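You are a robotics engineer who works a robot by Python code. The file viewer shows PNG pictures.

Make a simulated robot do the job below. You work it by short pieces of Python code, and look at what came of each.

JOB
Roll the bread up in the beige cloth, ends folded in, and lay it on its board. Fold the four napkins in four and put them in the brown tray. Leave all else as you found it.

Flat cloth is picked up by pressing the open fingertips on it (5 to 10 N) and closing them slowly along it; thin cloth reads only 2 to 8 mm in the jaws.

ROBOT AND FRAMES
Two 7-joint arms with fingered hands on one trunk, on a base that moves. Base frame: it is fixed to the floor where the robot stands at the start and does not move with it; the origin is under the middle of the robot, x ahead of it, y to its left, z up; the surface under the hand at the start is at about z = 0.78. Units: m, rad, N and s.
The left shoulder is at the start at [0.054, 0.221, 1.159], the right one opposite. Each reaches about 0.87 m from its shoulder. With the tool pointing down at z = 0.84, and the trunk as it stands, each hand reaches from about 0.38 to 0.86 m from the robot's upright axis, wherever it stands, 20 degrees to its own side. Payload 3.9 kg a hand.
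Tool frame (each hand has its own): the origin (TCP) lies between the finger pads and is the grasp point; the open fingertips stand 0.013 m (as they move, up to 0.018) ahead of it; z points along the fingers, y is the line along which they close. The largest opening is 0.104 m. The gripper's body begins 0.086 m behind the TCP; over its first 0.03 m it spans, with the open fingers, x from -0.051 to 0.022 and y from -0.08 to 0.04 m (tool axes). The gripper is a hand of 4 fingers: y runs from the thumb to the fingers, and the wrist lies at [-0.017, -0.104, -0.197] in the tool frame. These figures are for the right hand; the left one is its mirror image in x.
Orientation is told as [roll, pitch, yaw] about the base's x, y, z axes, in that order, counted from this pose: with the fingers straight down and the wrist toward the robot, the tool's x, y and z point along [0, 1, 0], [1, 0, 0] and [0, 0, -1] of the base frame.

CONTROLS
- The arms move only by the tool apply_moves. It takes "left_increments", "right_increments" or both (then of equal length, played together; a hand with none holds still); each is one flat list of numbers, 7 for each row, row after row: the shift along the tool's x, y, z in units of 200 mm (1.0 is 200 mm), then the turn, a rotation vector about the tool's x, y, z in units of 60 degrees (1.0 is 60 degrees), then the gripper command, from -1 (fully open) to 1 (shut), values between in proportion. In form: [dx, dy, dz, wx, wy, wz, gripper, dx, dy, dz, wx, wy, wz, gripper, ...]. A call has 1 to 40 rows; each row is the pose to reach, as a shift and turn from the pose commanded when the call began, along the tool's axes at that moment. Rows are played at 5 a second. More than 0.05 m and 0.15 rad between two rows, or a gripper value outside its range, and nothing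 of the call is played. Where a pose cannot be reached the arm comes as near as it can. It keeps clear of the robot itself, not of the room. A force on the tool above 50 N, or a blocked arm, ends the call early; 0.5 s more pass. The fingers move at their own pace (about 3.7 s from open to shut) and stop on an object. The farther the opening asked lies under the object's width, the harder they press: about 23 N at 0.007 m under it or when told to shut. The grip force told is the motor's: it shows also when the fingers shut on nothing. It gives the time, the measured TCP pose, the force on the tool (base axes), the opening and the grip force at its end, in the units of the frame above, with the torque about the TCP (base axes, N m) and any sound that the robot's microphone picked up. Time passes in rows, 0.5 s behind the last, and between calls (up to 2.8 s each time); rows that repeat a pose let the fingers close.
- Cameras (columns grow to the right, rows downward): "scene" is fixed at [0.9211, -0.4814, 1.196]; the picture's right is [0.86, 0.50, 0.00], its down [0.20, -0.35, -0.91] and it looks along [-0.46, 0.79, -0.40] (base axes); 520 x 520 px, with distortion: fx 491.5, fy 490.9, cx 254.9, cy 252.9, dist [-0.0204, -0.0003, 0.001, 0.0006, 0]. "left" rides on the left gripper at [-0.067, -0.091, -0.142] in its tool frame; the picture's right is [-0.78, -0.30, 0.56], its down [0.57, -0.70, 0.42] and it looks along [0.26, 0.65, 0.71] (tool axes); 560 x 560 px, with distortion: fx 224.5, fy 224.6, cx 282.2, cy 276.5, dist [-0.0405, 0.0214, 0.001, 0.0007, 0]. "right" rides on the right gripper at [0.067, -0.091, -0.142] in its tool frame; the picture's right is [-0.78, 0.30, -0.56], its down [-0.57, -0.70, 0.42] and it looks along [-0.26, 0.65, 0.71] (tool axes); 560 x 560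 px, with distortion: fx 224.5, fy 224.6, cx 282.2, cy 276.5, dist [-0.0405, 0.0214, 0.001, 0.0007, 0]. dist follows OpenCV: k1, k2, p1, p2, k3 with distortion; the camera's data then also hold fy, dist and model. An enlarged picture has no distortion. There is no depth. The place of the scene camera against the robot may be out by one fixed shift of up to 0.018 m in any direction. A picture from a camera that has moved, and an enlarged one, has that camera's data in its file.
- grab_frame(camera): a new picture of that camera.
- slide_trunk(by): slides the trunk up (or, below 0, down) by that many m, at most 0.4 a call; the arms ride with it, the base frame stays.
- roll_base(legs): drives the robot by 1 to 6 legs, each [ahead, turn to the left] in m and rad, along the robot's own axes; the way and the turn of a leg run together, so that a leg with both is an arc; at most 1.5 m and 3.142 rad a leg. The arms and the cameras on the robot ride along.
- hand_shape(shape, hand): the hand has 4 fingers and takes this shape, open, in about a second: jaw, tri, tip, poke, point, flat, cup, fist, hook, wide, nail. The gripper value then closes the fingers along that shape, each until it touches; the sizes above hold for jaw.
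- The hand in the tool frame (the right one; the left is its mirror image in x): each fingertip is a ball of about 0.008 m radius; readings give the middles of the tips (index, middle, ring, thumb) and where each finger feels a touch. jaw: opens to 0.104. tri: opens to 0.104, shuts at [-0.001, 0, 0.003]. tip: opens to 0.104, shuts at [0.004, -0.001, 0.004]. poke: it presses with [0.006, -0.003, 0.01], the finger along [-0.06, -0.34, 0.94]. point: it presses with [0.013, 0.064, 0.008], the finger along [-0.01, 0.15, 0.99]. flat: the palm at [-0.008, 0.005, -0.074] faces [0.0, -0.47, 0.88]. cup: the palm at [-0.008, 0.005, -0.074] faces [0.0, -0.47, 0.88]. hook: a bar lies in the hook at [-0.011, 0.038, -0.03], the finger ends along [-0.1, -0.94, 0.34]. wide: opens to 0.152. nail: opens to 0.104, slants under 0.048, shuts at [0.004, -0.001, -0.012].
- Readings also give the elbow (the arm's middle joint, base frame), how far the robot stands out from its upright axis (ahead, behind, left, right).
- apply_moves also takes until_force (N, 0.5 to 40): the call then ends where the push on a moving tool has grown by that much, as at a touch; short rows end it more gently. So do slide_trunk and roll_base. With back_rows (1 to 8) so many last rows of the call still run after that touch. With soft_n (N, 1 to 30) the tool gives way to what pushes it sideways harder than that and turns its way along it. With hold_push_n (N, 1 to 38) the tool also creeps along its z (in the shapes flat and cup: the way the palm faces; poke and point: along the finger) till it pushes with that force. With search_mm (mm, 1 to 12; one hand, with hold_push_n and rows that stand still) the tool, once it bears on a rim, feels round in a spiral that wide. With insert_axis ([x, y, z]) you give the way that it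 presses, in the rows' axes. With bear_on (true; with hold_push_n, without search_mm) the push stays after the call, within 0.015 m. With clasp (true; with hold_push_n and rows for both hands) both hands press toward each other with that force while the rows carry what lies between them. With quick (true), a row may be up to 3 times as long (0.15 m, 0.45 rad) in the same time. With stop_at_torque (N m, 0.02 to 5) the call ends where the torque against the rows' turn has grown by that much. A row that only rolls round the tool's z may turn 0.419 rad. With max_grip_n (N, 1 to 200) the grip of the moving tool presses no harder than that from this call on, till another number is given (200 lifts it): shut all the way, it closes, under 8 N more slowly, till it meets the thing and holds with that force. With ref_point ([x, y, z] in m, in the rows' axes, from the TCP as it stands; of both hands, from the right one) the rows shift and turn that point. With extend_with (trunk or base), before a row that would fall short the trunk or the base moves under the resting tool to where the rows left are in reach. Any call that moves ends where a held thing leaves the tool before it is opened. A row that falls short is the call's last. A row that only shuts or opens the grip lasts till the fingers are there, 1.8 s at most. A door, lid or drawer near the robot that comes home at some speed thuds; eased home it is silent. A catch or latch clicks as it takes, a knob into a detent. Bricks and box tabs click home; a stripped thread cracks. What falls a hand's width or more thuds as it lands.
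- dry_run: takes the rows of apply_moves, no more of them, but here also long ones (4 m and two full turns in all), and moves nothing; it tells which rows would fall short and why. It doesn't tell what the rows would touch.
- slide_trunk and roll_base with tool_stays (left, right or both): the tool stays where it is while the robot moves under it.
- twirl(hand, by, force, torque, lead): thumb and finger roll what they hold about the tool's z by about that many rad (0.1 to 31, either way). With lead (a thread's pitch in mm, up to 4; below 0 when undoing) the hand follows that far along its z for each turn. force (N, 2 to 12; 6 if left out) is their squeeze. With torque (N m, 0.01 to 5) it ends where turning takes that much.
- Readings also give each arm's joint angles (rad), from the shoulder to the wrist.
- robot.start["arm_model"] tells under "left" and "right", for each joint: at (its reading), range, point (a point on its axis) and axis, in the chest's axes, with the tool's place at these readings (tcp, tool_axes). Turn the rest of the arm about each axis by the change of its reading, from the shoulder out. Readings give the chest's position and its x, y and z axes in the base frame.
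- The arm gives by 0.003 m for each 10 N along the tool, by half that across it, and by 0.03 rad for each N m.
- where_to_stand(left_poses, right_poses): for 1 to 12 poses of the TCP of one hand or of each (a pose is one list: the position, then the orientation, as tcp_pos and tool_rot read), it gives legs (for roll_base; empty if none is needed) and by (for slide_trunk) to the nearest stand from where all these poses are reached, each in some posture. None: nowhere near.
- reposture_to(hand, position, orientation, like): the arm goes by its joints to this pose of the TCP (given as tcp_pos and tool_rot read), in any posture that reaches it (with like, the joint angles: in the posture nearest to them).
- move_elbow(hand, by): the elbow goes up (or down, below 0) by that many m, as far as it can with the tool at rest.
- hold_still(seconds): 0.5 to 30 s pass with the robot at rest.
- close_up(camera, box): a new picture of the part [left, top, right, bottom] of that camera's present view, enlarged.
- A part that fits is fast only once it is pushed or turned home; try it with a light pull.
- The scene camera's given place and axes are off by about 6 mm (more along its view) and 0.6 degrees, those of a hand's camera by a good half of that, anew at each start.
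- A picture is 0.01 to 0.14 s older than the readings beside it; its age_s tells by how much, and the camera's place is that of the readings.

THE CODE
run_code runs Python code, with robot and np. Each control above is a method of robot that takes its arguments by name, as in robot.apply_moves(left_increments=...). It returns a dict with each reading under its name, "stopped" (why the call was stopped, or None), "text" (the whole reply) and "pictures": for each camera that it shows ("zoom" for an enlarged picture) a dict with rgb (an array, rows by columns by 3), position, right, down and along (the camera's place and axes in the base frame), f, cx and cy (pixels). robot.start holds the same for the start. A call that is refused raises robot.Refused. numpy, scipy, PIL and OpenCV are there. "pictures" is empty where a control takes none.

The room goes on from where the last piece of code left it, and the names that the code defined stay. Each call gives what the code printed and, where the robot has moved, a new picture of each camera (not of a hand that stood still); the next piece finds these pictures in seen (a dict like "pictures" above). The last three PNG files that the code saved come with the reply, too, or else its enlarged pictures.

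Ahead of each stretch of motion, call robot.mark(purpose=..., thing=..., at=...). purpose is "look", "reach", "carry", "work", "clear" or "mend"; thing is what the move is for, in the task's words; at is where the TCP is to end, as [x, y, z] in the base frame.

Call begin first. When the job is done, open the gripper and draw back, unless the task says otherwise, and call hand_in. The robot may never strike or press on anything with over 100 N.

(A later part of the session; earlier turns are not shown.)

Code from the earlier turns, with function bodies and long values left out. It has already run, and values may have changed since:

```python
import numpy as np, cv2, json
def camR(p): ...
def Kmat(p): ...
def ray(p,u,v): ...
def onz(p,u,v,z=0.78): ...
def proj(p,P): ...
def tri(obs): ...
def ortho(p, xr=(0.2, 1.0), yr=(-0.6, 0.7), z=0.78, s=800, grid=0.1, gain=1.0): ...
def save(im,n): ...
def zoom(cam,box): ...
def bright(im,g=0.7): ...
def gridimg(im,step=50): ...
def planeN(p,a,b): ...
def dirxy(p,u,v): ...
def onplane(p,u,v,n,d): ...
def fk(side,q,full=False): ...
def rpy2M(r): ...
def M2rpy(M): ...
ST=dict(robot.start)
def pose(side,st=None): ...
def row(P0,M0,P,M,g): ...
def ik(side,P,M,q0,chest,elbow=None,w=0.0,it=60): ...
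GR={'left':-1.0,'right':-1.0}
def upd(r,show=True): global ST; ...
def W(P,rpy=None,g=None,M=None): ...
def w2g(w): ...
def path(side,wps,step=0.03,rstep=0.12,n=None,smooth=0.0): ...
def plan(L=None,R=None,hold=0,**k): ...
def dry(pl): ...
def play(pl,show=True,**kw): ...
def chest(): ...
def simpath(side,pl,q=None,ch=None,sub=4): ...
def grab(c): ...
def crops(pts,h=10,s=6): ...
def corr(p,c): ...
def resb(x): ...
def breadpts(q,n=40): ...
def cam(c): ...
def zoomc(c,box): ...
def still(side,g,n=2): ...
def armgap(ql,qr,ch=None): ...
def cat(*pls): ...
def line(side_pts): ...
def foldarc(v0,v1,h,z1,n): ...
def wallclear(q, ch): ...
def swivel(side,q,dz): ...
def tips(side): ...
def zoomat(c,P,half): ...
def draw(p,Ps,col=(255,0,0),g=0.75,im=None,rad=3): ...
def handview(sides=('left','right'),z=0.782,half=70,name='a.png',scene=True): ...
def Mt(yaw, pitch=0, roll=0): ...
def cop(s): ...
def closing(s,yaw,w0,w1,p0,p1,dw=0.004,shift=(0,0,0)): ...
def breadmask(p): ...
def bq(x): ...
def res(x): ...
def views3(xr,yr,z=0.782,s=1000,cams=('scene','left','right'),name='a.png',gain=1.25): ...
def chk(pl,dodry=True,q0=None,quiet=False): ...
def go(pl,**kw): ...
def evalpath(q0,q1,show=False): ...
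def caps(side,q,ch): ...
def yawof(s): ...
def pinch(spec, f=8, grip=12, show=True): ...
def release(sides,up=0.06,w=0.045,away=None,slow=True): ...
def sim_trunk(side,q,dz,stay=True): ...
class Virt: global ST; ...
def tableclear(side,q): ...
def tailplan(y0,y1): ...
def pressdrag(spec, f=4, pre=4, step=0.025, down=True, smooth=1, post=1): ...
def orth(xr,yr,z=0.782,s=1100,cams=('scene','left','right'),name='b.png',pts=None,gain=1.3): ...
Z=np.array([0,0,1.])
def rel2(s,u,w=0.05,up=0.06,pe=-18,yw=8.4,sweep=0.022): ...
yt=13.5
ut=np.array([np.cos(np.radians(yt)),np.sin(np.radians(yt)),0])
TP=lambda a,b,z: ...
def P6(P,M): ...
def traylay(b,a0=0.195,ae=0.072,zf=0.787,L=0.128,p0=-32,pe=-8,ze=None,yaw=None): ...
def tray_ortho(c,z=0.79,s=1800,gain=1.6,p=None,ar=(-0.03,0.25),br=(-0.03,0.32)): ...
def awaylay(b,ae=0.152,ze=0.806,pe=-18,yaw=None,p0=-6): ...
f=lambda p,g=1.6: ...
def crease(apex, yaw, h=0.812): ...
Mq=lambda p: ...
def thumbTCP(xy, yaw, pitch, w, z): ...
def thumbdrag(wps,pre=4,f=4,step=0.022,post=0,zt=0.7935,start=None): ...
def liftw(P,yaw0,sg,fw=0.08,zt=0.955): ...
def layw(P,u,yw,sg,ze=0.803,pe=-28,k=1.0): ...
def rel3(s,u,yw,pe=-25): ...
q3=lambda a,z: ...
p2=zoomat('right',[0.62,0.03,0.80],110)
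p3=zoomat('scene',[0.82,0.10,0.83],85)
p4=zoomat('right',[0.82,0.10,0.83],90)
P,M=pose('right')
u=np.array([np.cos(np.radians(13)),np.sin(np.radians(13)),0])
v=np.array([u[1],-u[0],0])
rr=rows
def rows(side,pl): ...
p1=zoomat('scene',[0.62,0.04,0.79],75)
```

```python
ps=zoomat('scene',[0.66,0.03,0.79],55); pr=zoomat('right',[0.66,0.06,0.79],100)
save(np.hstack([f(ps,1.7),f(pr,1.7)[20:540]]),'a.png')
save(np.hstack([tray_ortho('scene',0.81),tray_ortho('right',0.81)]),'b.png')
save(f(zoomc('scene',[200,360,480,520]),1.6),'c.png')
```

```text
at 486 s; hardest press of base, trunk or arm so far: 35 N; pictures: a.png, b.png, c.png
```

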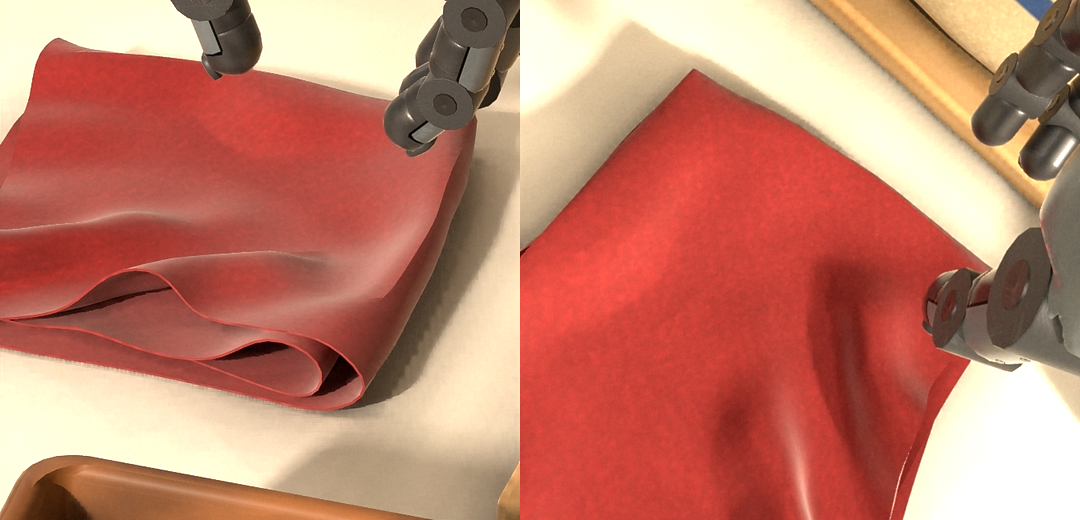

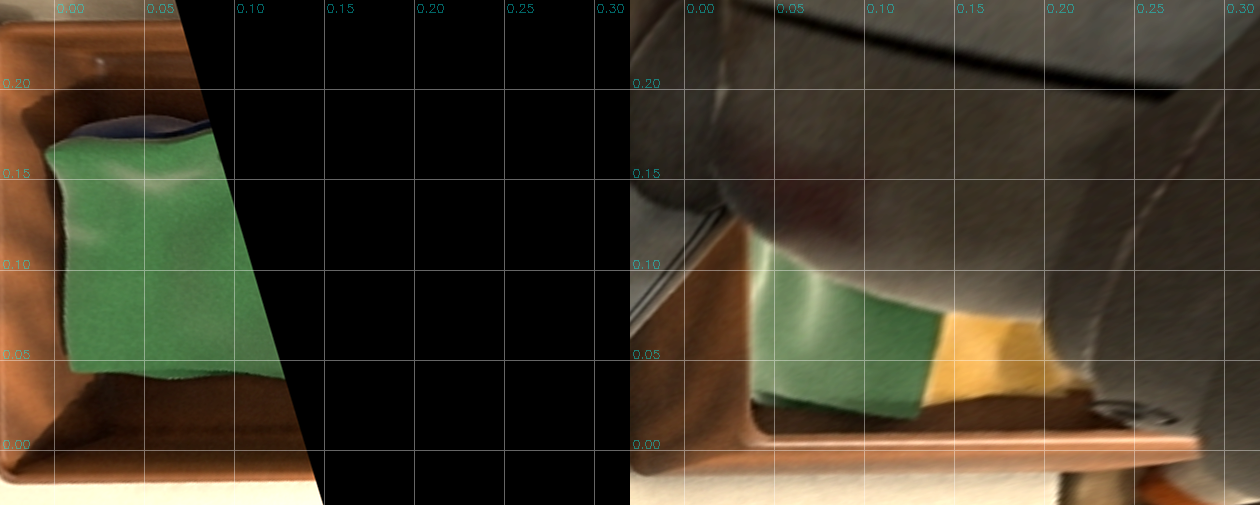

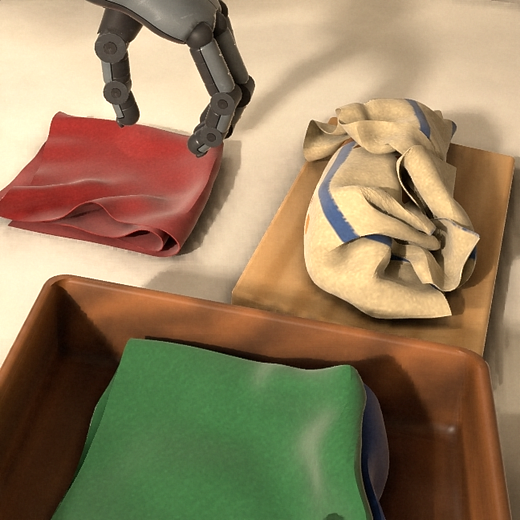

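```python
print(pose('right')[0],GR)
y4=10; u4=np.array([np.cos(np.radians(y4)),np.sin(np.radians(y4)),0])
G4=np.array([0.689,0.059,0])
robot.mark(purpose='reach',thing='red napkin, middle of its fold',at=[0.689,0.059,0.81])
pl=plan(R=[W(G4+0.84*Z,M=Mt(y4,2)),W(G4+0.81*Z,M=Mt(y4,3))],step=0.02,smooth=1)
r=go(pl)
orth((0.52,0.80),(-0.07,0.18),s=2000,cams=('scene','right'),gain=1.6,z=0.79)
handview(('right',),z=0.79)
```

```text
[0.6762 0.0356 0.864 ] {'left': 0.3, 'right': 0.19230769230769218}
t 487.3 stopped None chest [0.0003, -0.0001, 1.0702]
  l [0.6905, 0.3692, 0.9597] [ -0.1 -12.1  31.9] F [0.4, 0.1, 0.2] w 0.0365 g 0.1 el [0.2939, 0.329, 0.906] q [0.723, 0.49, -0.052, 1.602, 0.002, -1.613, 0.653]
  r [0.6889, 0.059, 0.8092] [ 0.   3.  10.2] F [-0.1, -0.1, 0.1] w 0.0418 g 0.0 el [0.3801, -0.2402, 1.0839] q [1.534, 0.471, -1.607, 1.316, 1.089, -0.958, 1.215]
  rows 4 wall s 1
at 487 s; hardest press of base, trunk or arm so far: 35 N; pictures: scene, right, b.png, a.png
```

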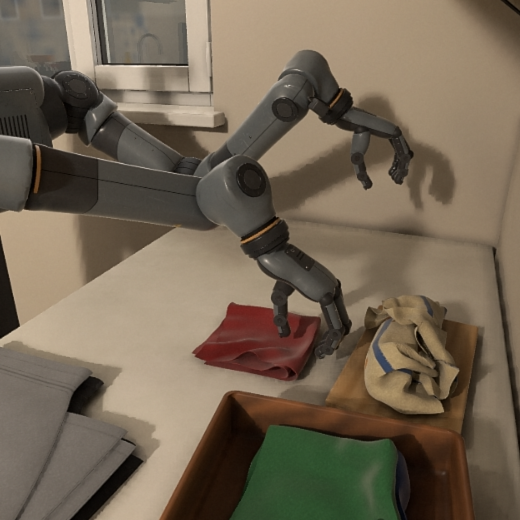

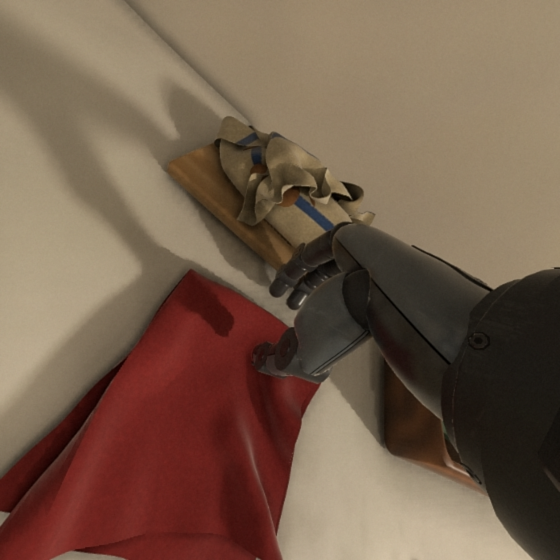

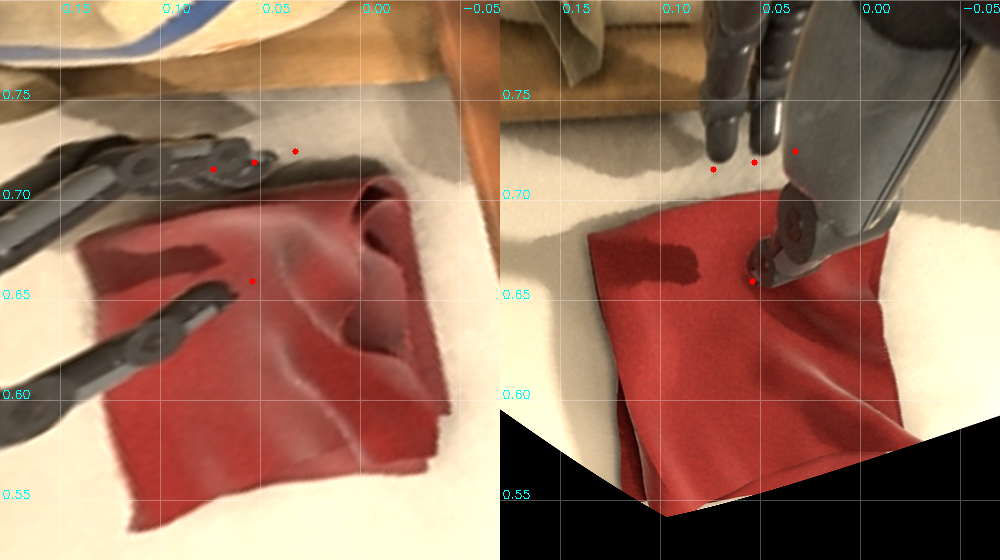

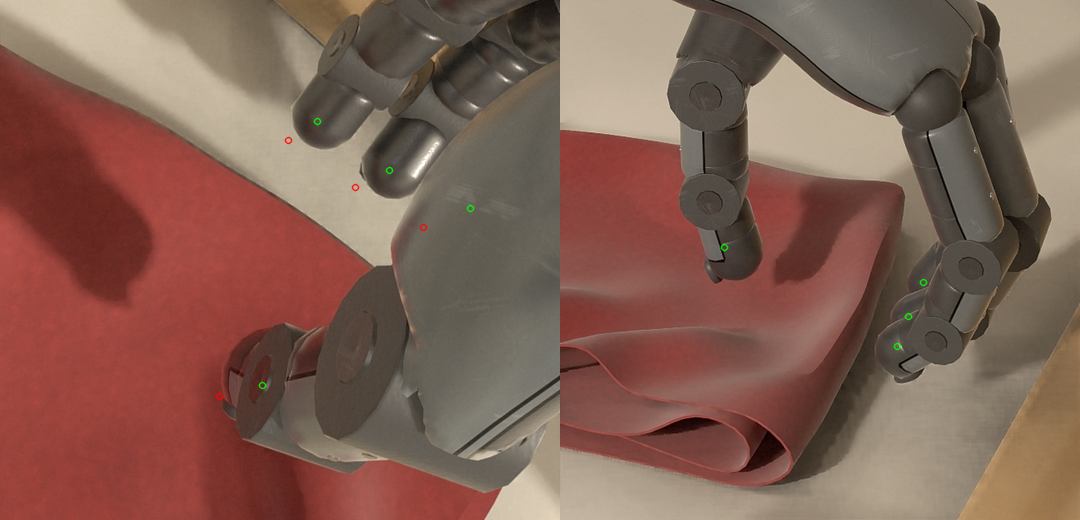

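```python
robot.mark(purpose='work',thing='red napkin: pinch all four layers at the fold',at=[0.676,0.057,0.795])
r=pinch({'right':dict(off=(0.003,0.0005),yaw=y4,z=0.7975,p=(1.8,1.6,0.0),glide=-1,n=10)},f=7,grip=14)
orth((0.52,0.80),(-0.07,0.18),s=2000,cams=('scene','right'),gain=1.6,z=0.79)
handview(('right',),z=0.79)
```

```text
t 491.2 stopped None chest [-0.0007, 0.0002, 1.0704]
  l [0.6894, 0.3694, 0.9603] [ -0.2 -12.1  32. ] F [0.3, 0.2, 0.4] w 0.0365 g 0.1 el [0.2939, 0.329, 0.906] q [0.723, 0.49, -0.052, 1.602, 0.002, -1.613, 0.653]
  r [0.6752, 0.057, 0.7892] [ 0.  -0.2 10.1] F [1.7, 0.5, 8.3] w 0.0109 g 13.9 el [0.3779, -0.256, 1.0721] q [1.482, 0.511, -1.632, 1.415, 0.927, -0.939, 1.347]
  rows 17 wall s 14
right cop [0.01   0.0017] [[0.0079, 0.0122, 0.0022], [-0.0112, 0.0121, 0.0019], [-0.0302, 0.0092, 0.0003], [0.0009, -0.0048, 0.0]]
at 491 s; hardest press of base, trunk or arm so far: 35 N; pictures: scene, right, b.png, a.png
```

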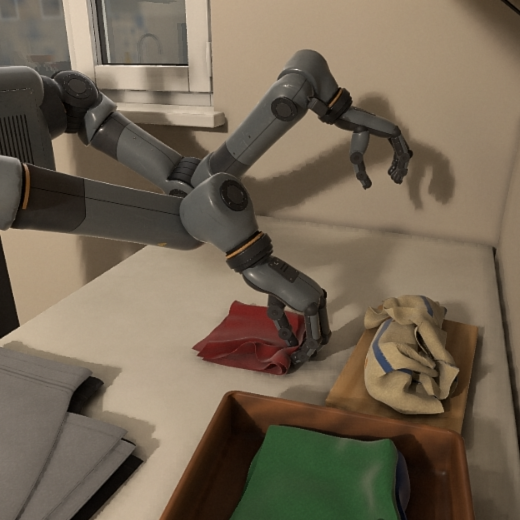

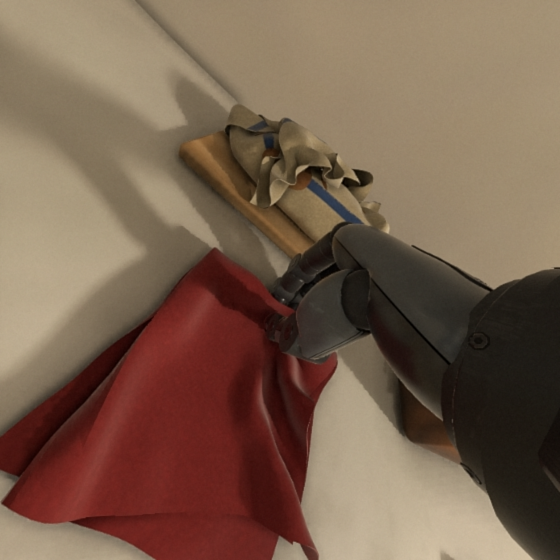

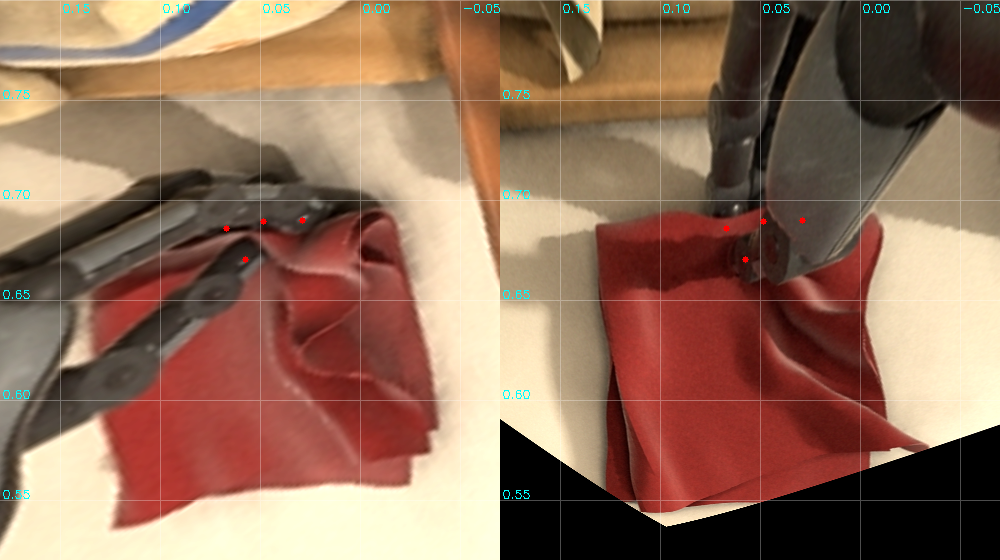

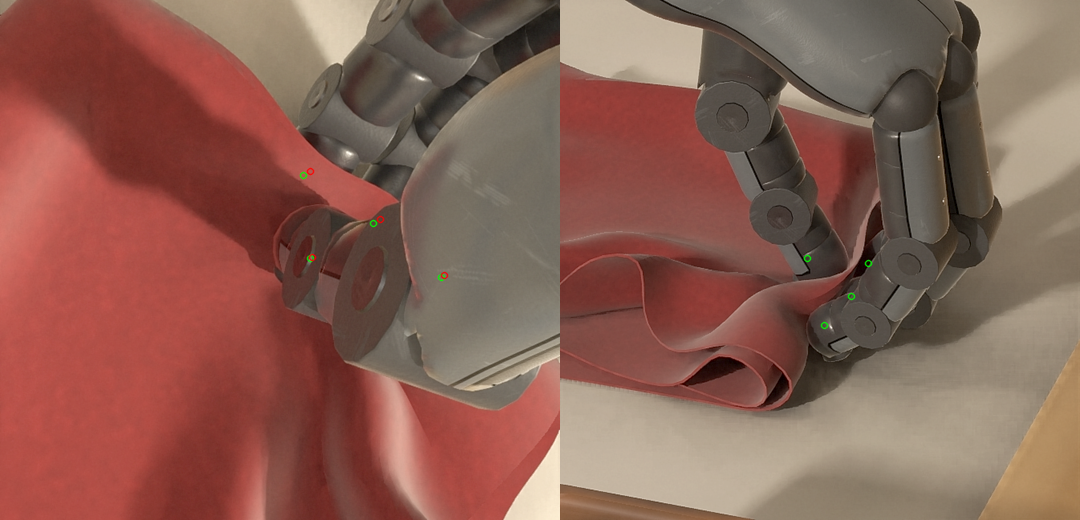

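```python
b2=0.205
robot.mark(purpose='carry',thing='red napkin to the brown tray',at=[float(x) for x in TP(0.138,b2,0.828)])
P,M=pose('right')
pl=plan(R=[W(P+0.015*Z),W([0.668,0.056,0.84],M=Mt(y4,0)),W([0.64,0.05,0.90],M=Mt(y4,-1)),W([0.605,0.04,0.955],M=Mt(11,-2)),W([0.595,0.0,0.985],M=Mt(12,-2))],step=0.018,rstep=0.07,smooth=1)
Q=chk(pl)
if Q['ok']:
    r=go(pl,max_grip_n=16)
    print(ST['right_fingertips'])
    C=pose('right')[0]-[0,0,0.07]
    save(np.hstack([f(zoomat('scene',C,110)),f(zoomat('right',C,120))[20:540]]),'a.png')
```

```text
right err 0.0000 margin [1.27 0.93 0.95 0.54 1.69 0.81 1.64] elbow [ 0.332 -0.355  1.174] q [ 1.7   0.97 -1.42  1.97  1.18 -1.2   1.29] 
  gap (0.101, 9, 8) row 7 of 14
  dry: every row is in reach
t 494.6 stopped None chest [0.0005, 0.0001, 1.0719]
  l [0.6907, 0.3695, 0.9591] [ -0.2 -12.1  31.9] F [-0.1, -0.1, 0.4] w 0.0365 g 0.0 el [0.2941, 0.3289, 0.9071] q [0.719, 0.489, -0.052, 1.604, 0.002, -1.611, 0.653]
  r [0.5954, -0.0004, 0.9809] [-0.2 -1.6 12. ] F [-0.1, -0.1, -0.3] w 0.0078 g 16.3 el [0.334, -0.3551, 1.17] q [1.682, 0.962, -1.41, 1.972, 1.164, -1.206, 1.285]
  rows 14 wall s 15
[[0.008, 0.0101, 0.0037], [-0.011, 0.0116, 0.0041], [-0.0299, 0.0057, -0.0003], [0.0013, -0.0052, -0.0008]]
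at 495 s; hardest press of base, trunk or arm so far: 35 N; pictures: scene, right, a.png
```

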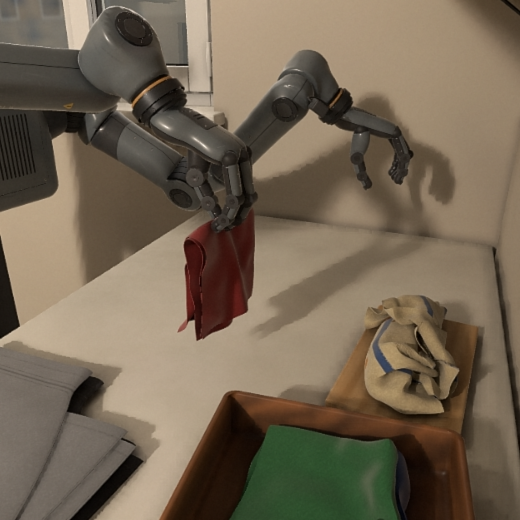

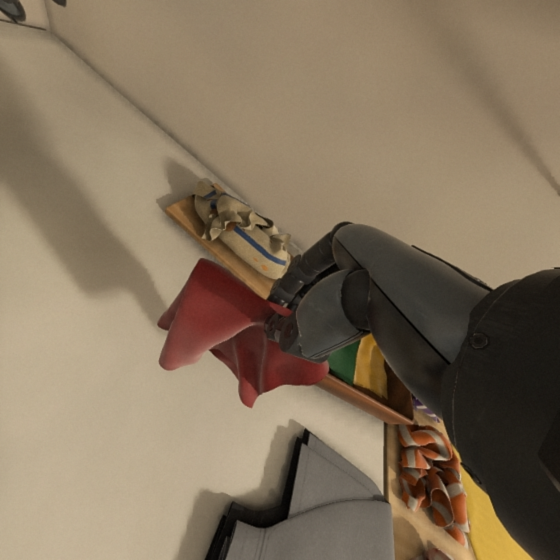

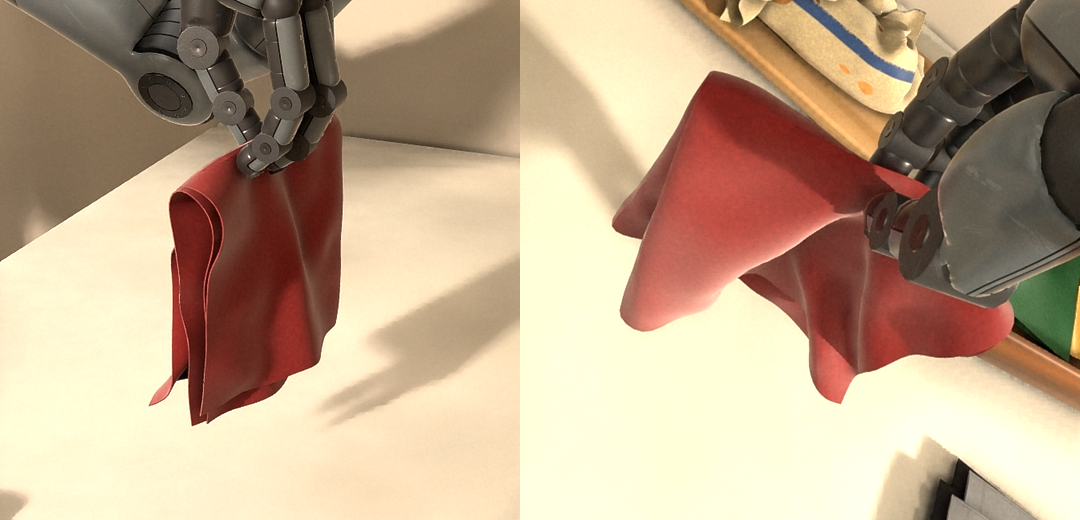

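```python
b2=0.203
print(TP(-0.05,b2,0.99))
pl=plan(R=[W([0.61,-0.12,0.997],M=Mt(yt,-3)),W(TP(-0.055,b2-0.02,0.997),M=Mt(yt,-4)),W(TP(-0.056,b2,0.985),M=Mt(yt,-4)),W(TP(-0.056,b2,0.945),M=Mt(yt,-4))],step=0.02,rstep=0.07,smooth=1)
Q=chk(pl)
if Q['ok']:
    r=go(pl)
    C=pose('right')[0]-[0,0,0.07]
    save(np.hstack([f(zoomat('scene',C,150)),f(zoomat('right',C+[0.04,0,0],130))[20:540]]),'a.png')
    save(np.hstack([tray_ortho('right',0.81,ar=(-0.1,0.25))]),'b.png')
```

```text
[ 0.6868 -0.3311  0.99  ]
  right err 0.0000 margin [1.3  1.09 1.16 0.46 1.29 0.82 1.75] elbow [ 0.229 -0.466  1.149] q [ 1.42  1.47 -1.4   1.7   1.52 -0.78  0.39] 
  gap (0.174, 9, 8) row 1 of 20
  dry: every row is in reach
t 500.6 stopped None chest [0.0003, -0.0001, 1.0729]
  l [0.6906, 0.3692, 0.9593] [ -0.1 -12.1  31.9] F [-0.1, 0.4, 0.4] w 0.0365 g 0.1 el [0.293, 0.329, 0.9072] q [0.717, 0.489, -0.052, 1.604, 0.0, -1.609, 0.654]
  r [0.6799, -0.3321, 0.9437] [ 0.1 -4.2 13.4] F [0.0, 0.3, -0.5] w 0.0078 g 15.9 el [0.2282, -0.467, 1.1499] q [1.419, 1.473, -1.401, 1.705, 1.515, -0.773, 0.403]
  rows 20 wall s 17
at 501 s; hardest press of base, trunk or arm so far: 35 N; pictures: scene, right, a.png, b.png
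```

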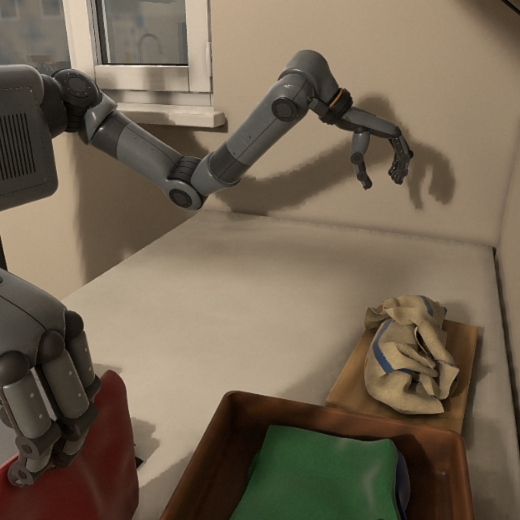

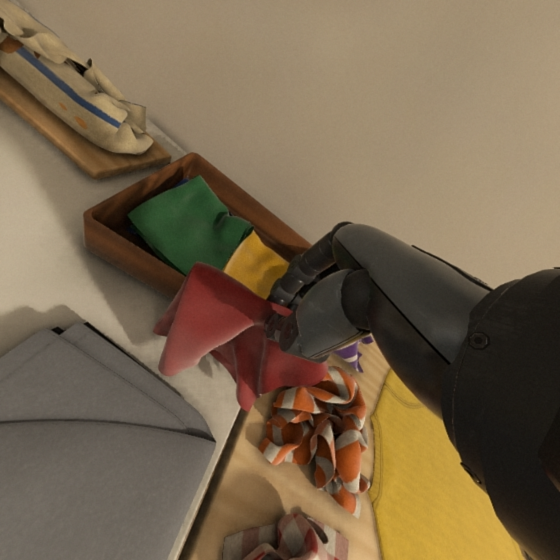

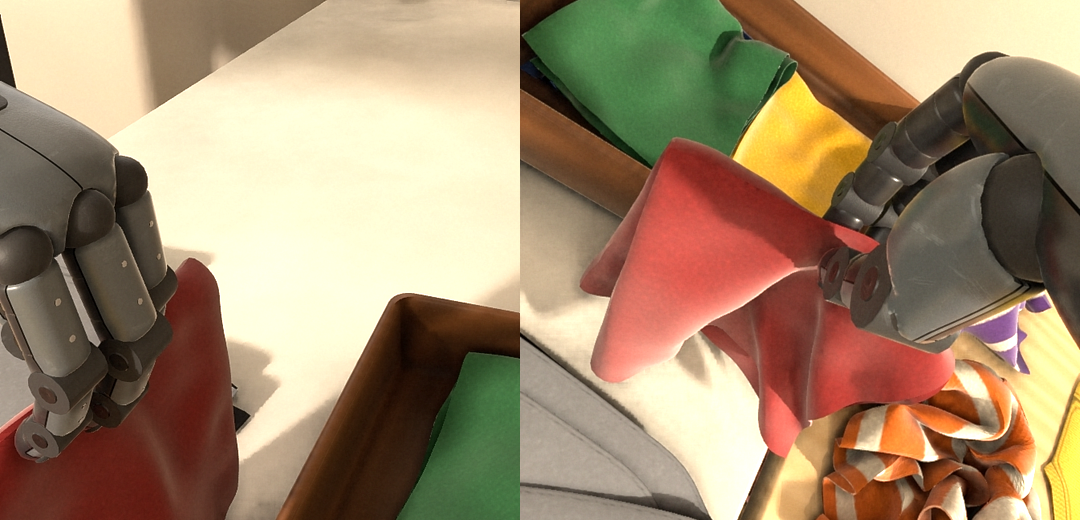

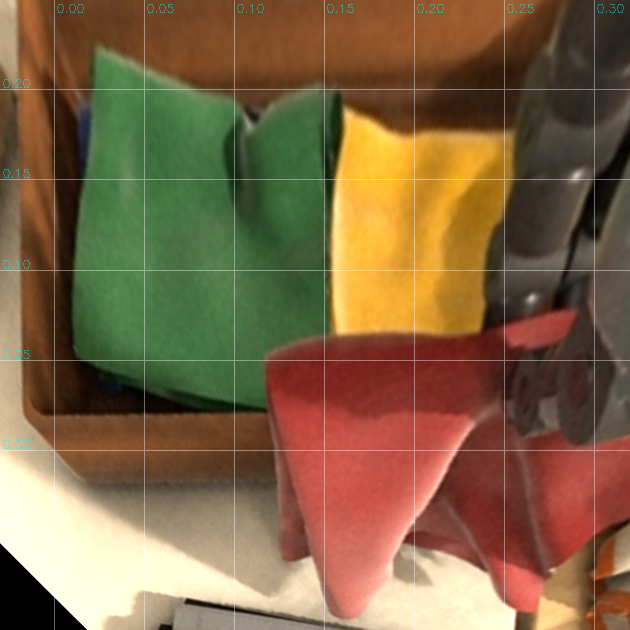

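```python
pz=zoomat('right',TP(0.13,0.12,0.81),55)
save(np.hstack([f(pz,1.9)[20:540],f(zoomc('scene',[300,400,430,520]),1.7)]),'a.png')
```

```text
at 501 s; hardest press of base, trunk or arm so far: 35 N; pictures: a.png
```

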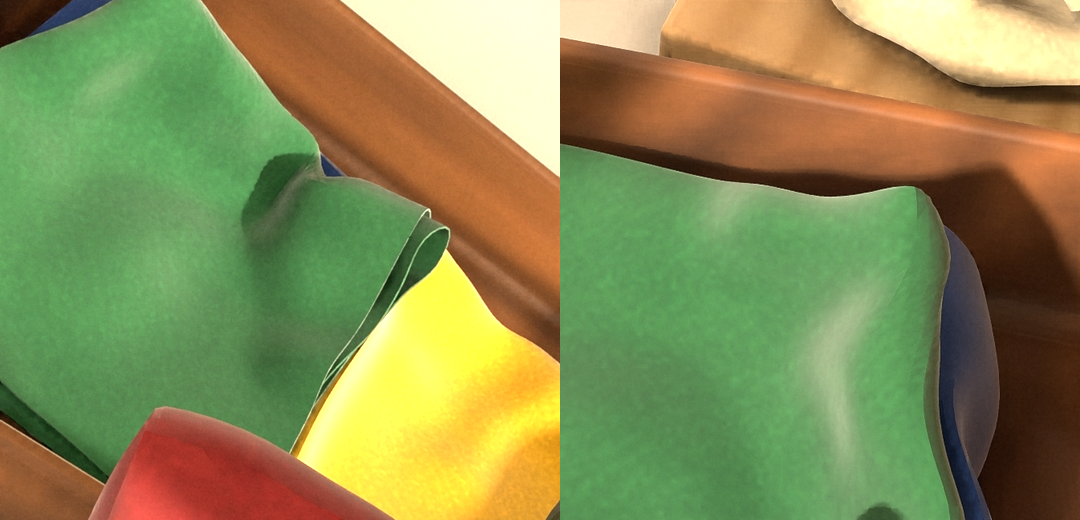

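```python
b2=0.203
pl=plan(R=[W(TP(-0.01,b2,0.932),M=Mq(-6)),W(TP(0.045,b2,0.915),M=Mq(-11)),W(TP(0.082,b2,0.895),M=Mq(-16)),W(TP(0.118,b2,0.865),M=Mq(-22)),W(TP(0.134,b2,0.843),M=Mq(-25))],step=0.016,rstep=0.07,smooth=1)
Q=chk(pl)
if Q['ok']:
    r=go(pl)
    C=TP(0.09,0.19,0.82)
    save(np.hstack([f(zoomc('scene',[130,280,370,520])),f(zoomat('right',C,150))[20:540]]),'a.png')
    save(np.hstack([tray_ortho('right',0.82)]),'b.png')
```

```text
right err 0.0000 margin [1.55 1.14 1.15 0.75 1.3  1.25 2.61] elbow [ 0.351 -0.34   1.046] q [ 1.27  0.77 -1.35  0.78  1.56 -0.27  0.06] 
  gap (0.32, 0, 0) row 1 of 14
  dry: every row is in reach
t 504.5 stopped None chest [-0.0001, -0.0001, 1.0733]
  l [0.6902, 0.3693, 0.9595] [ -0.1 -12.1  32. ] F [-0.1, 0.1, 0.4] w 0.0365 g 0.0 el [0.293, 0.329, 0.9079] q [0.716, 0.489, -0.052, 1.604, 0.0, -1.607, 0.654]
  r [0.8658, -0.288, 0.8436] [ -0.1 -25.   13.3] F [0.2, -0.2, 0.3] w 0.0078 g 16.5 el [0.35, -0.3398, 1.0449] q [1.262, 0.763, -1.339, 0.782, 1.534, -0.276, 0.077]
  rows 14 wall s 21
at 504 s; hardest press of base, trunk or arm so far: 35 N; pictures: scene, right, a.png, b.png
```

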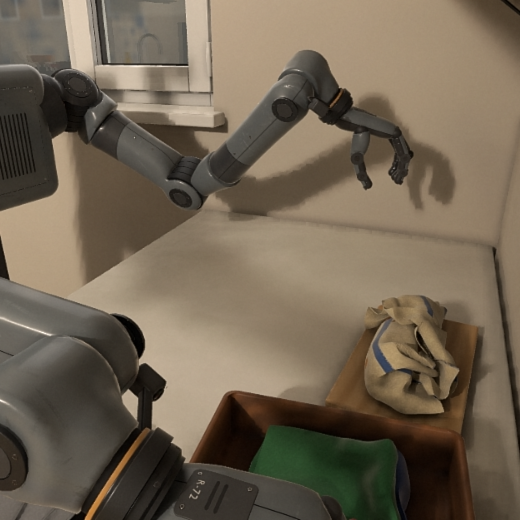

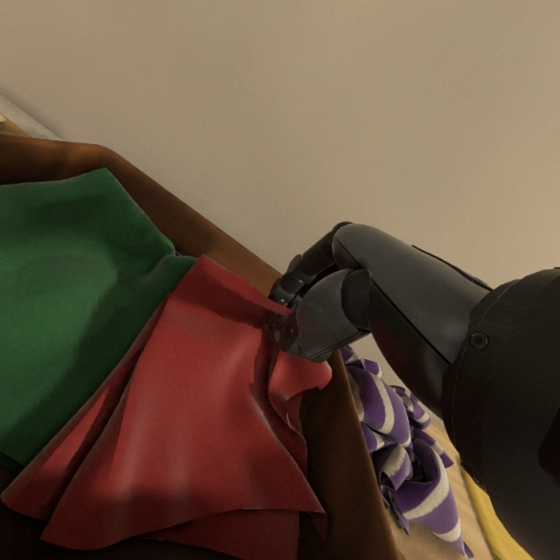

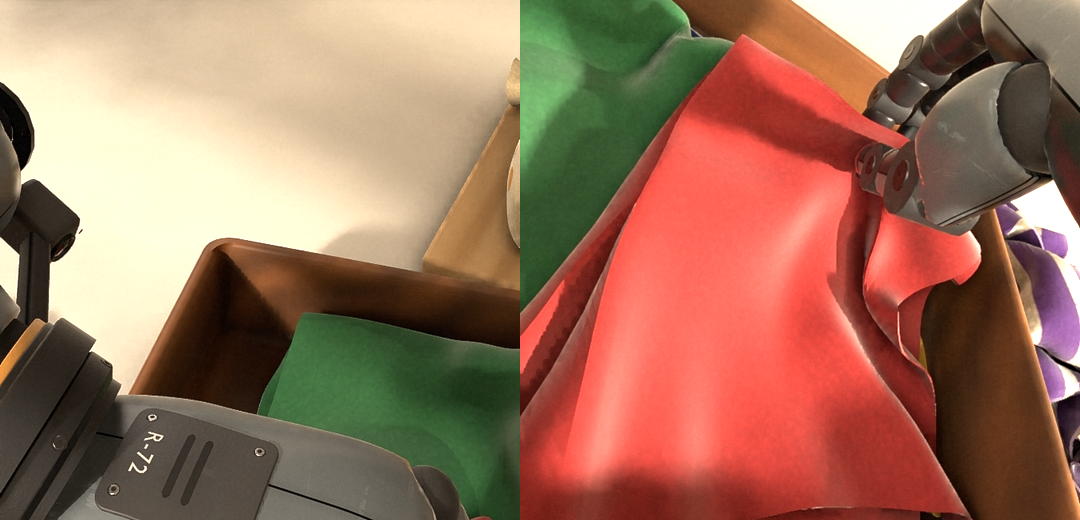

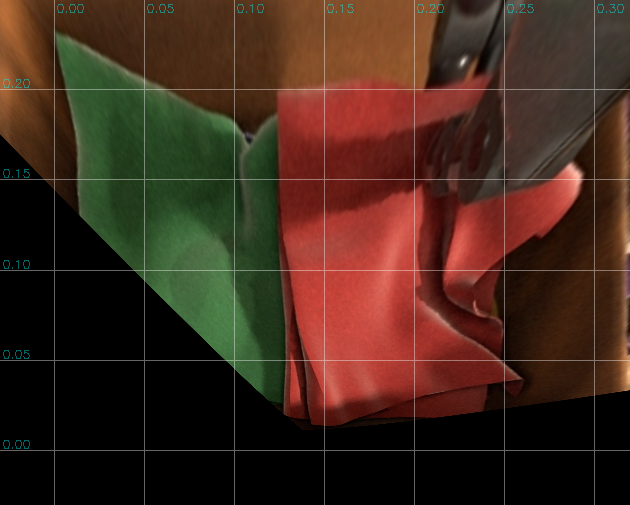

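```python
pl=plan(R=[W(TP(0.144,b2+0.002,0.835),M=Mq(-27)),W(TP(0.152,b2+0.003,0.827),M=Mq(-29))],step=0.008,rstep=0.05,smooth=1)
Q=chk(pl)
if Q['ok']:
    r=go(pl)
    C=TP(0.10,0.2,0.82)
    save(np.hstack([f(cam('right'),1.8)[20:540],f(zoomat('right',C,130))[20:540]]),'a.png')
    save(np.hstack([tray_ortho('right',0.815)]),'b.png')
```

```text
right err 0.0020 margin [1.71 0.91 1.27 0.33 1.12 1.65 2.42] elbow [ 0.368 -0.278  1.028] q [ 1.24  0.51 -0.87  0.36  1.71 -0.36 -0.58] 
  gap (0.321, 0, 0) row 1 of 4
  dry: right hand would fall short: row 4 (row 4: the arm is stretched; short by 0.003 m and 0.017 rad; the last pose is in reach with the trunk moved by -0.05 m; with extend_with the robot looks for a place from which the rows are in reach)
right fingertips at the last pose, as now bent (base frame): [[0.893, -0.276, 0.828], [0.898, -0.295, 0.829], [0.896, -0.315, 0.829], [0.879, -0.287, 0.824]]
at 504 s; hardest press of base, trunk or arm so far: 35 N; pictures: scene
```

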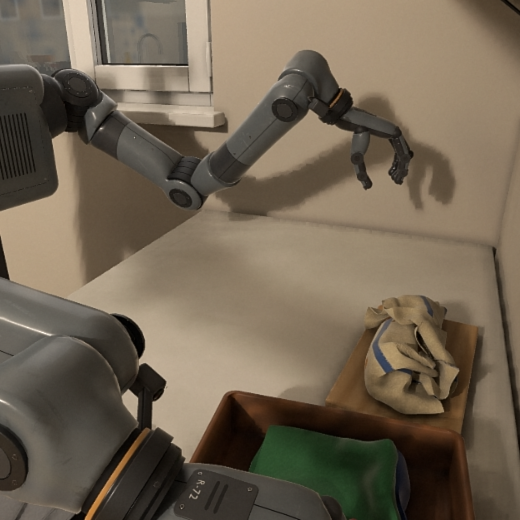

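```python
def relrows(P,p0):
    return [(P+0.003*ut,Mq(p0-1),w2g(0.014)),(P+0.007*ut,Mq(p0-2.5),w2g(0.021)),(P+0.011*ut+0.002*Z,Mq(p0-4),w2g(0.027)),(P+0.016*ut+0.005*Z,Mq(p0-5.5),w2g(0.03)),(P+0.021*ut+0.011*Z,Mq(p0-7),w2g(0.03)),(P+0.024*ut+0.021*Z,Mq(p0-7),w2g(0.03)),(P+0.022*ut+0.04*Z,Mq(p0-5),w2g(0.03)),(P+0.008*ut+0.063*Z,Mq(p0),w2g(0.03)),(P-0.014*ut+0.086*Z,Mq(p0+6),w2g(0.03)),(P-0.04*ut+0.105*Z,Mq(p0+12),w2g(0.03))]
for ae,pe in((0.148,-29),(0.148,-31),(0.15,-33),(0.144,-29)):
    Pe=TP(ae,b2+0.002,0.829)
    pl=plan(R=[W(TP(0.142,b2+0.001,0.836),M=Mq((pe-25)/2)),W(Pe,M=Mq(pe))],step=0.008,rstep=0.05,smooth=1)
    full={'right':pl['right']+relrows(Pe,pe)}
    o=simpath('right',full['right'],sub=2)
    print(ae,pe,'err',np.round([x[1] for x in o],4).max(),'q4 min',min(x[0][3] for x in o).round(2),dry(full)[:200])
```

```text
0.148 -29 err 1.7895 q4 min 0.05 right hand would fall short: row 6, 7, 8, 9, 10 (row 6: the arm is stretched; short by 0.006 m and 0.035 rad; another posture of the arm reaches the last pose; with extend_with the robot looks for a p
0.148 -31 err 1.919 q4 min 0.05 right hand would fall short: row 7, 8, 9, 10 (row 7: the arm is stretched; short by 0.007 m and 0.017 rad; another posture of the arm reaches the last pose; with extend_with the robot looks for a plac
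0.15 -33 err 1.9344 q4 min 0.05 right hand would fall short: row 7, 8, 9, 10 (row 7: the arm is stretched; short by 0.008 m and 0.035 rad; another posture of the arm reaches the last pose; with extend_with the robot looks for a plac
0.144 -29 err 1.9014 q4 min 0.05 right hand would fall short: row 7, 8, 9 (row 7: the arm is stretched; short by 0.003 m and 0.017 rad; another posture of the arm reaches the last pose; with extend_with the robot looks for a place fr
at 504 s; hardest press of base, trunk or arm so far: 35 N; pictures: scene
```

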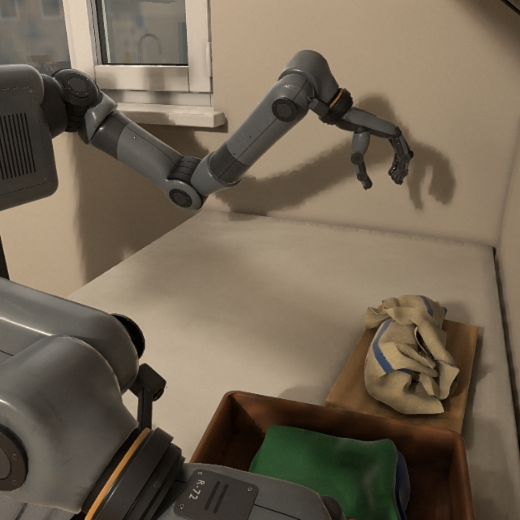

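```python
def relrows(P,p0,k=1.0):
    return [(P+0.003*ut,Mq(p0-1),w2g(0.014)),(P+0.0065*ut*k+0.001*Z,Mq(p0-2),w2g(0.021)),(P+0.010*ut*k+0.003*Z,Mq(p0-3),w2g(0.027)),(P+0.013*ut*k+0.007*Z,Mq(p0-4),w2g(0.03)),(P+0.016*ut*k+0.014*Z,Mq(p0-4),w2g(0.03)),(P+0.019*ut*k+0.025*Z,Mq(p0-3),w2g(0.03)),(P+0.017*ut*k+0.043*Z,Mq(p0-1),w2g(0.03)),(P+0.006*ut+0.065*Z,Mq(p0+3),w2g(0.03)),(P-0.014*ut+0.088*Z,Mq(p0+8),w2g(0.03)),(P-0.04*ut+0.105*Z,Mq(p0+13),w2g(0.03))]
for ae,pe,k in((0.144,-29,1),(0.144,-31,1),(0.142,-29,1),(0.142,-31,1),(0.14,-29,1)):
    Pe=TP(ae,b2+0.001,0.829)
    pl=plan(R=[W(TP(0.139,b2,0.836),M=Mq((pe-25)/2)),W(Pe,M=Mq(pe))],step=0.008,rstep=0.05,smooth=1)
    full={'right':pl['right']+relrows(Pe,pe,k)}
    o=simpath('right',full['right'],sub=2)
    print(ae,pe,'err',np.round([x[1] for x in o],4).max(),'q4 min',min(x[0][3] for x in o).round(2),dry(full)[:160])
```

```text
0.144 -29 err 1.9258 q4 min 0.05 right hand would fall short: row 9 (row 9: the arm is stretched; short by 0.01 m and 0.017 rad; another posture of the arm reaches the last pose; with extend_wi
0.144 -31 err 0.0001 q4 min 0.42 every row is in reach
0.142 -29 err 0.0002 q4 min 0.4 every row is in reach
0.142 -31 err 0.0 q4 min 0.52 every row is in reach
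0.14 -29 err 0.0 q4 min 0.51 every row is in reach
at 504 s; hardest press of base, trunk or arm so far: 35 N; pictures: scene
```

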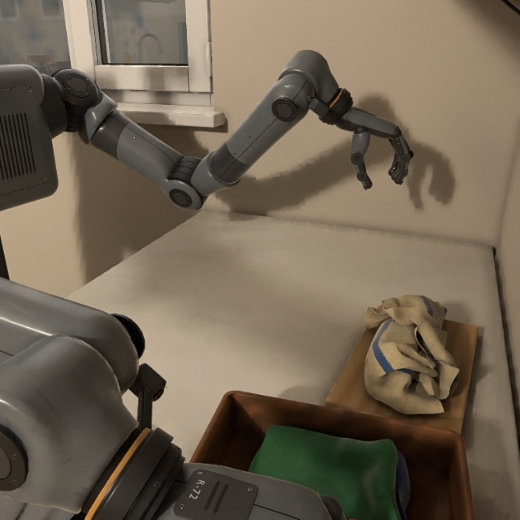

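```python
Pe=TP(0.143,b2+0.001,0.829); pe=-31
robot.mark(purpose='carry',thing='red napkin into the brown tray',at=[float(x) for x in Pe])
pl=plan(R=[W(TP(0.139,b2,0.836),M=Mq(-28)),W(Pe,M=Mq(pe))],step=0.008,rstep=0.05,smooth=1)
r=go(pl)
C=TP(0.10,0.2,0.82)
save(np.hstack([f(cam('right'),1.8)[20:540],f(zoomat('right',C,130))[20:540]]),'a.png')
save(np.hstack([tray_ortho('right',0.815)]),'b.png')
```

```text
t 505.4 stopped None chest [0.0003, -0.0001, 1.0733]
  l [0.6906, 0.3692, 0.9592] [ -0.1 -12.1  31.9] F [0.4, 0.1, 0.4] w 0.0365 g 0.1 el [0.293, 0.329, 0.9079] q [0.716, 0.489, -0.052, 1.604, 0.0, -1.607, 0.654]
  r [0.875, -0.288, 0.8286] [ -0.1 -31.   13.7] F [0.1, -0.3, 0.0] w 0.0078 g 16.3 el [0.3499, -0.331, 1.025] q [1.199, 0.707, -1.232, 0.709, 1.63, -0.173, -0.131]
  rows 3 wall s 8
at 506 s; hardest press of base, trunk or arm so far: 35 N; pictures: scene, right, a.png, b.png
```

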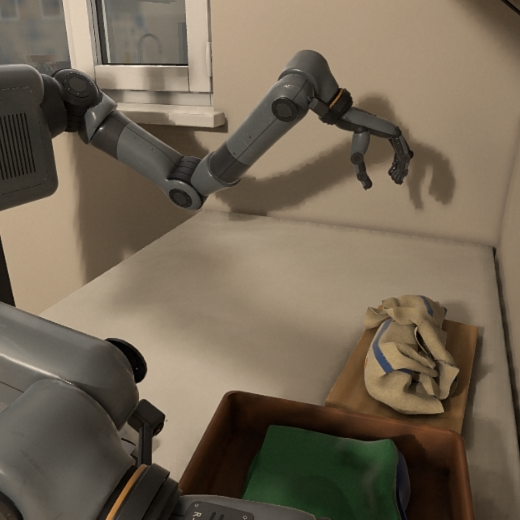

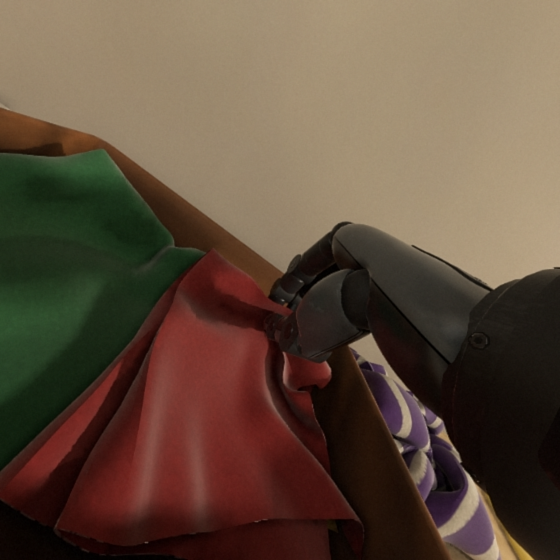

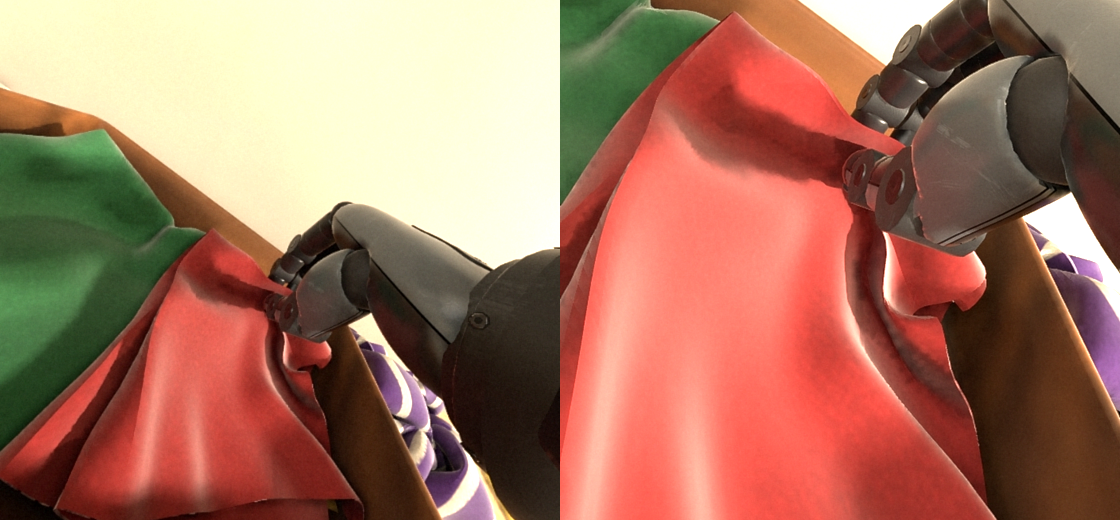

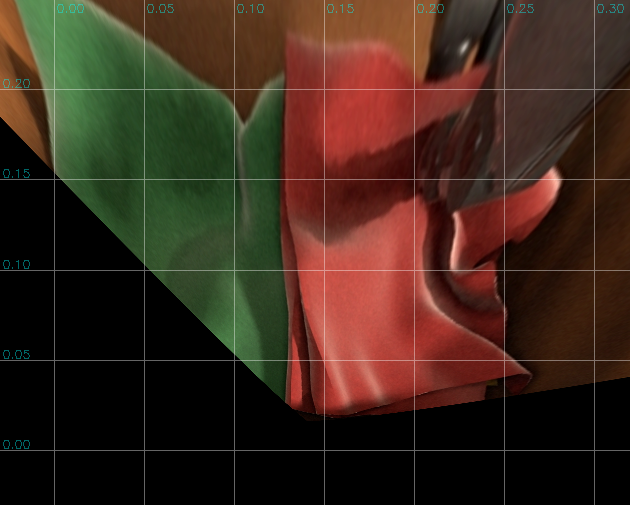

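```python
pl={'right':relrows(Pe,pe,1.0)}
Q=chk(pl)
robot.mark(purpose='clear',thing='red napkin in the tray',at=[float(x) for x in pl['right'][-1][0]])
if Q['ok']:
    r=go(pl)
    C=TP(0.10,0.19,0.815)
    save(np.hstack([f(cam('right'),1.8)[20:540],f(zoomat('right',C,100),1.8)[20:540]]),'a.png')
    save(np.hstack([tray_ortho('right',0.815)]),'b.png')
```

```text
right err 0.0000 margin [1.58 0.99 1.23 0.46 1.1  1.46 2.49] elbow [ 0.332 -0.379  1.1  ] q [ 1.39  0.97 -1.33  1.03  1.5  -0.55  0.2 ] 
  gap (0.32, 0, 0) row 7 of 10
  dry: every row is in reach
t 508.8 stopped None chest [0.0004, 0.0001, 1.074]
  l [0.6904, 0.3693, 0.9594] [ -0.1 -12.1  32. ] F [0.1, 0.1, 0.3] w 0.0365 g 0.1 el [0.293, 0.329, 0.9079] q [0.716, 0.489, -0.052, 1.604, 0.0, -1.607, 0.654]
  r [0.8354, -0.2955, 0.9338] [  0.1 -18.   13.5] F [0.1, -0.3, -0.2] w 0.0293 g 0.1 el [0.3321, -0.3779, 1.103] q [1.405, 0.97, -1.368, 1.037, 1.524, -0.534, 0.208]
  rows 10 wall s 13
at 509 s; hardest press of base, trunk or arm so far: 35 N; pictures: scene, right, a.png, b.png
```

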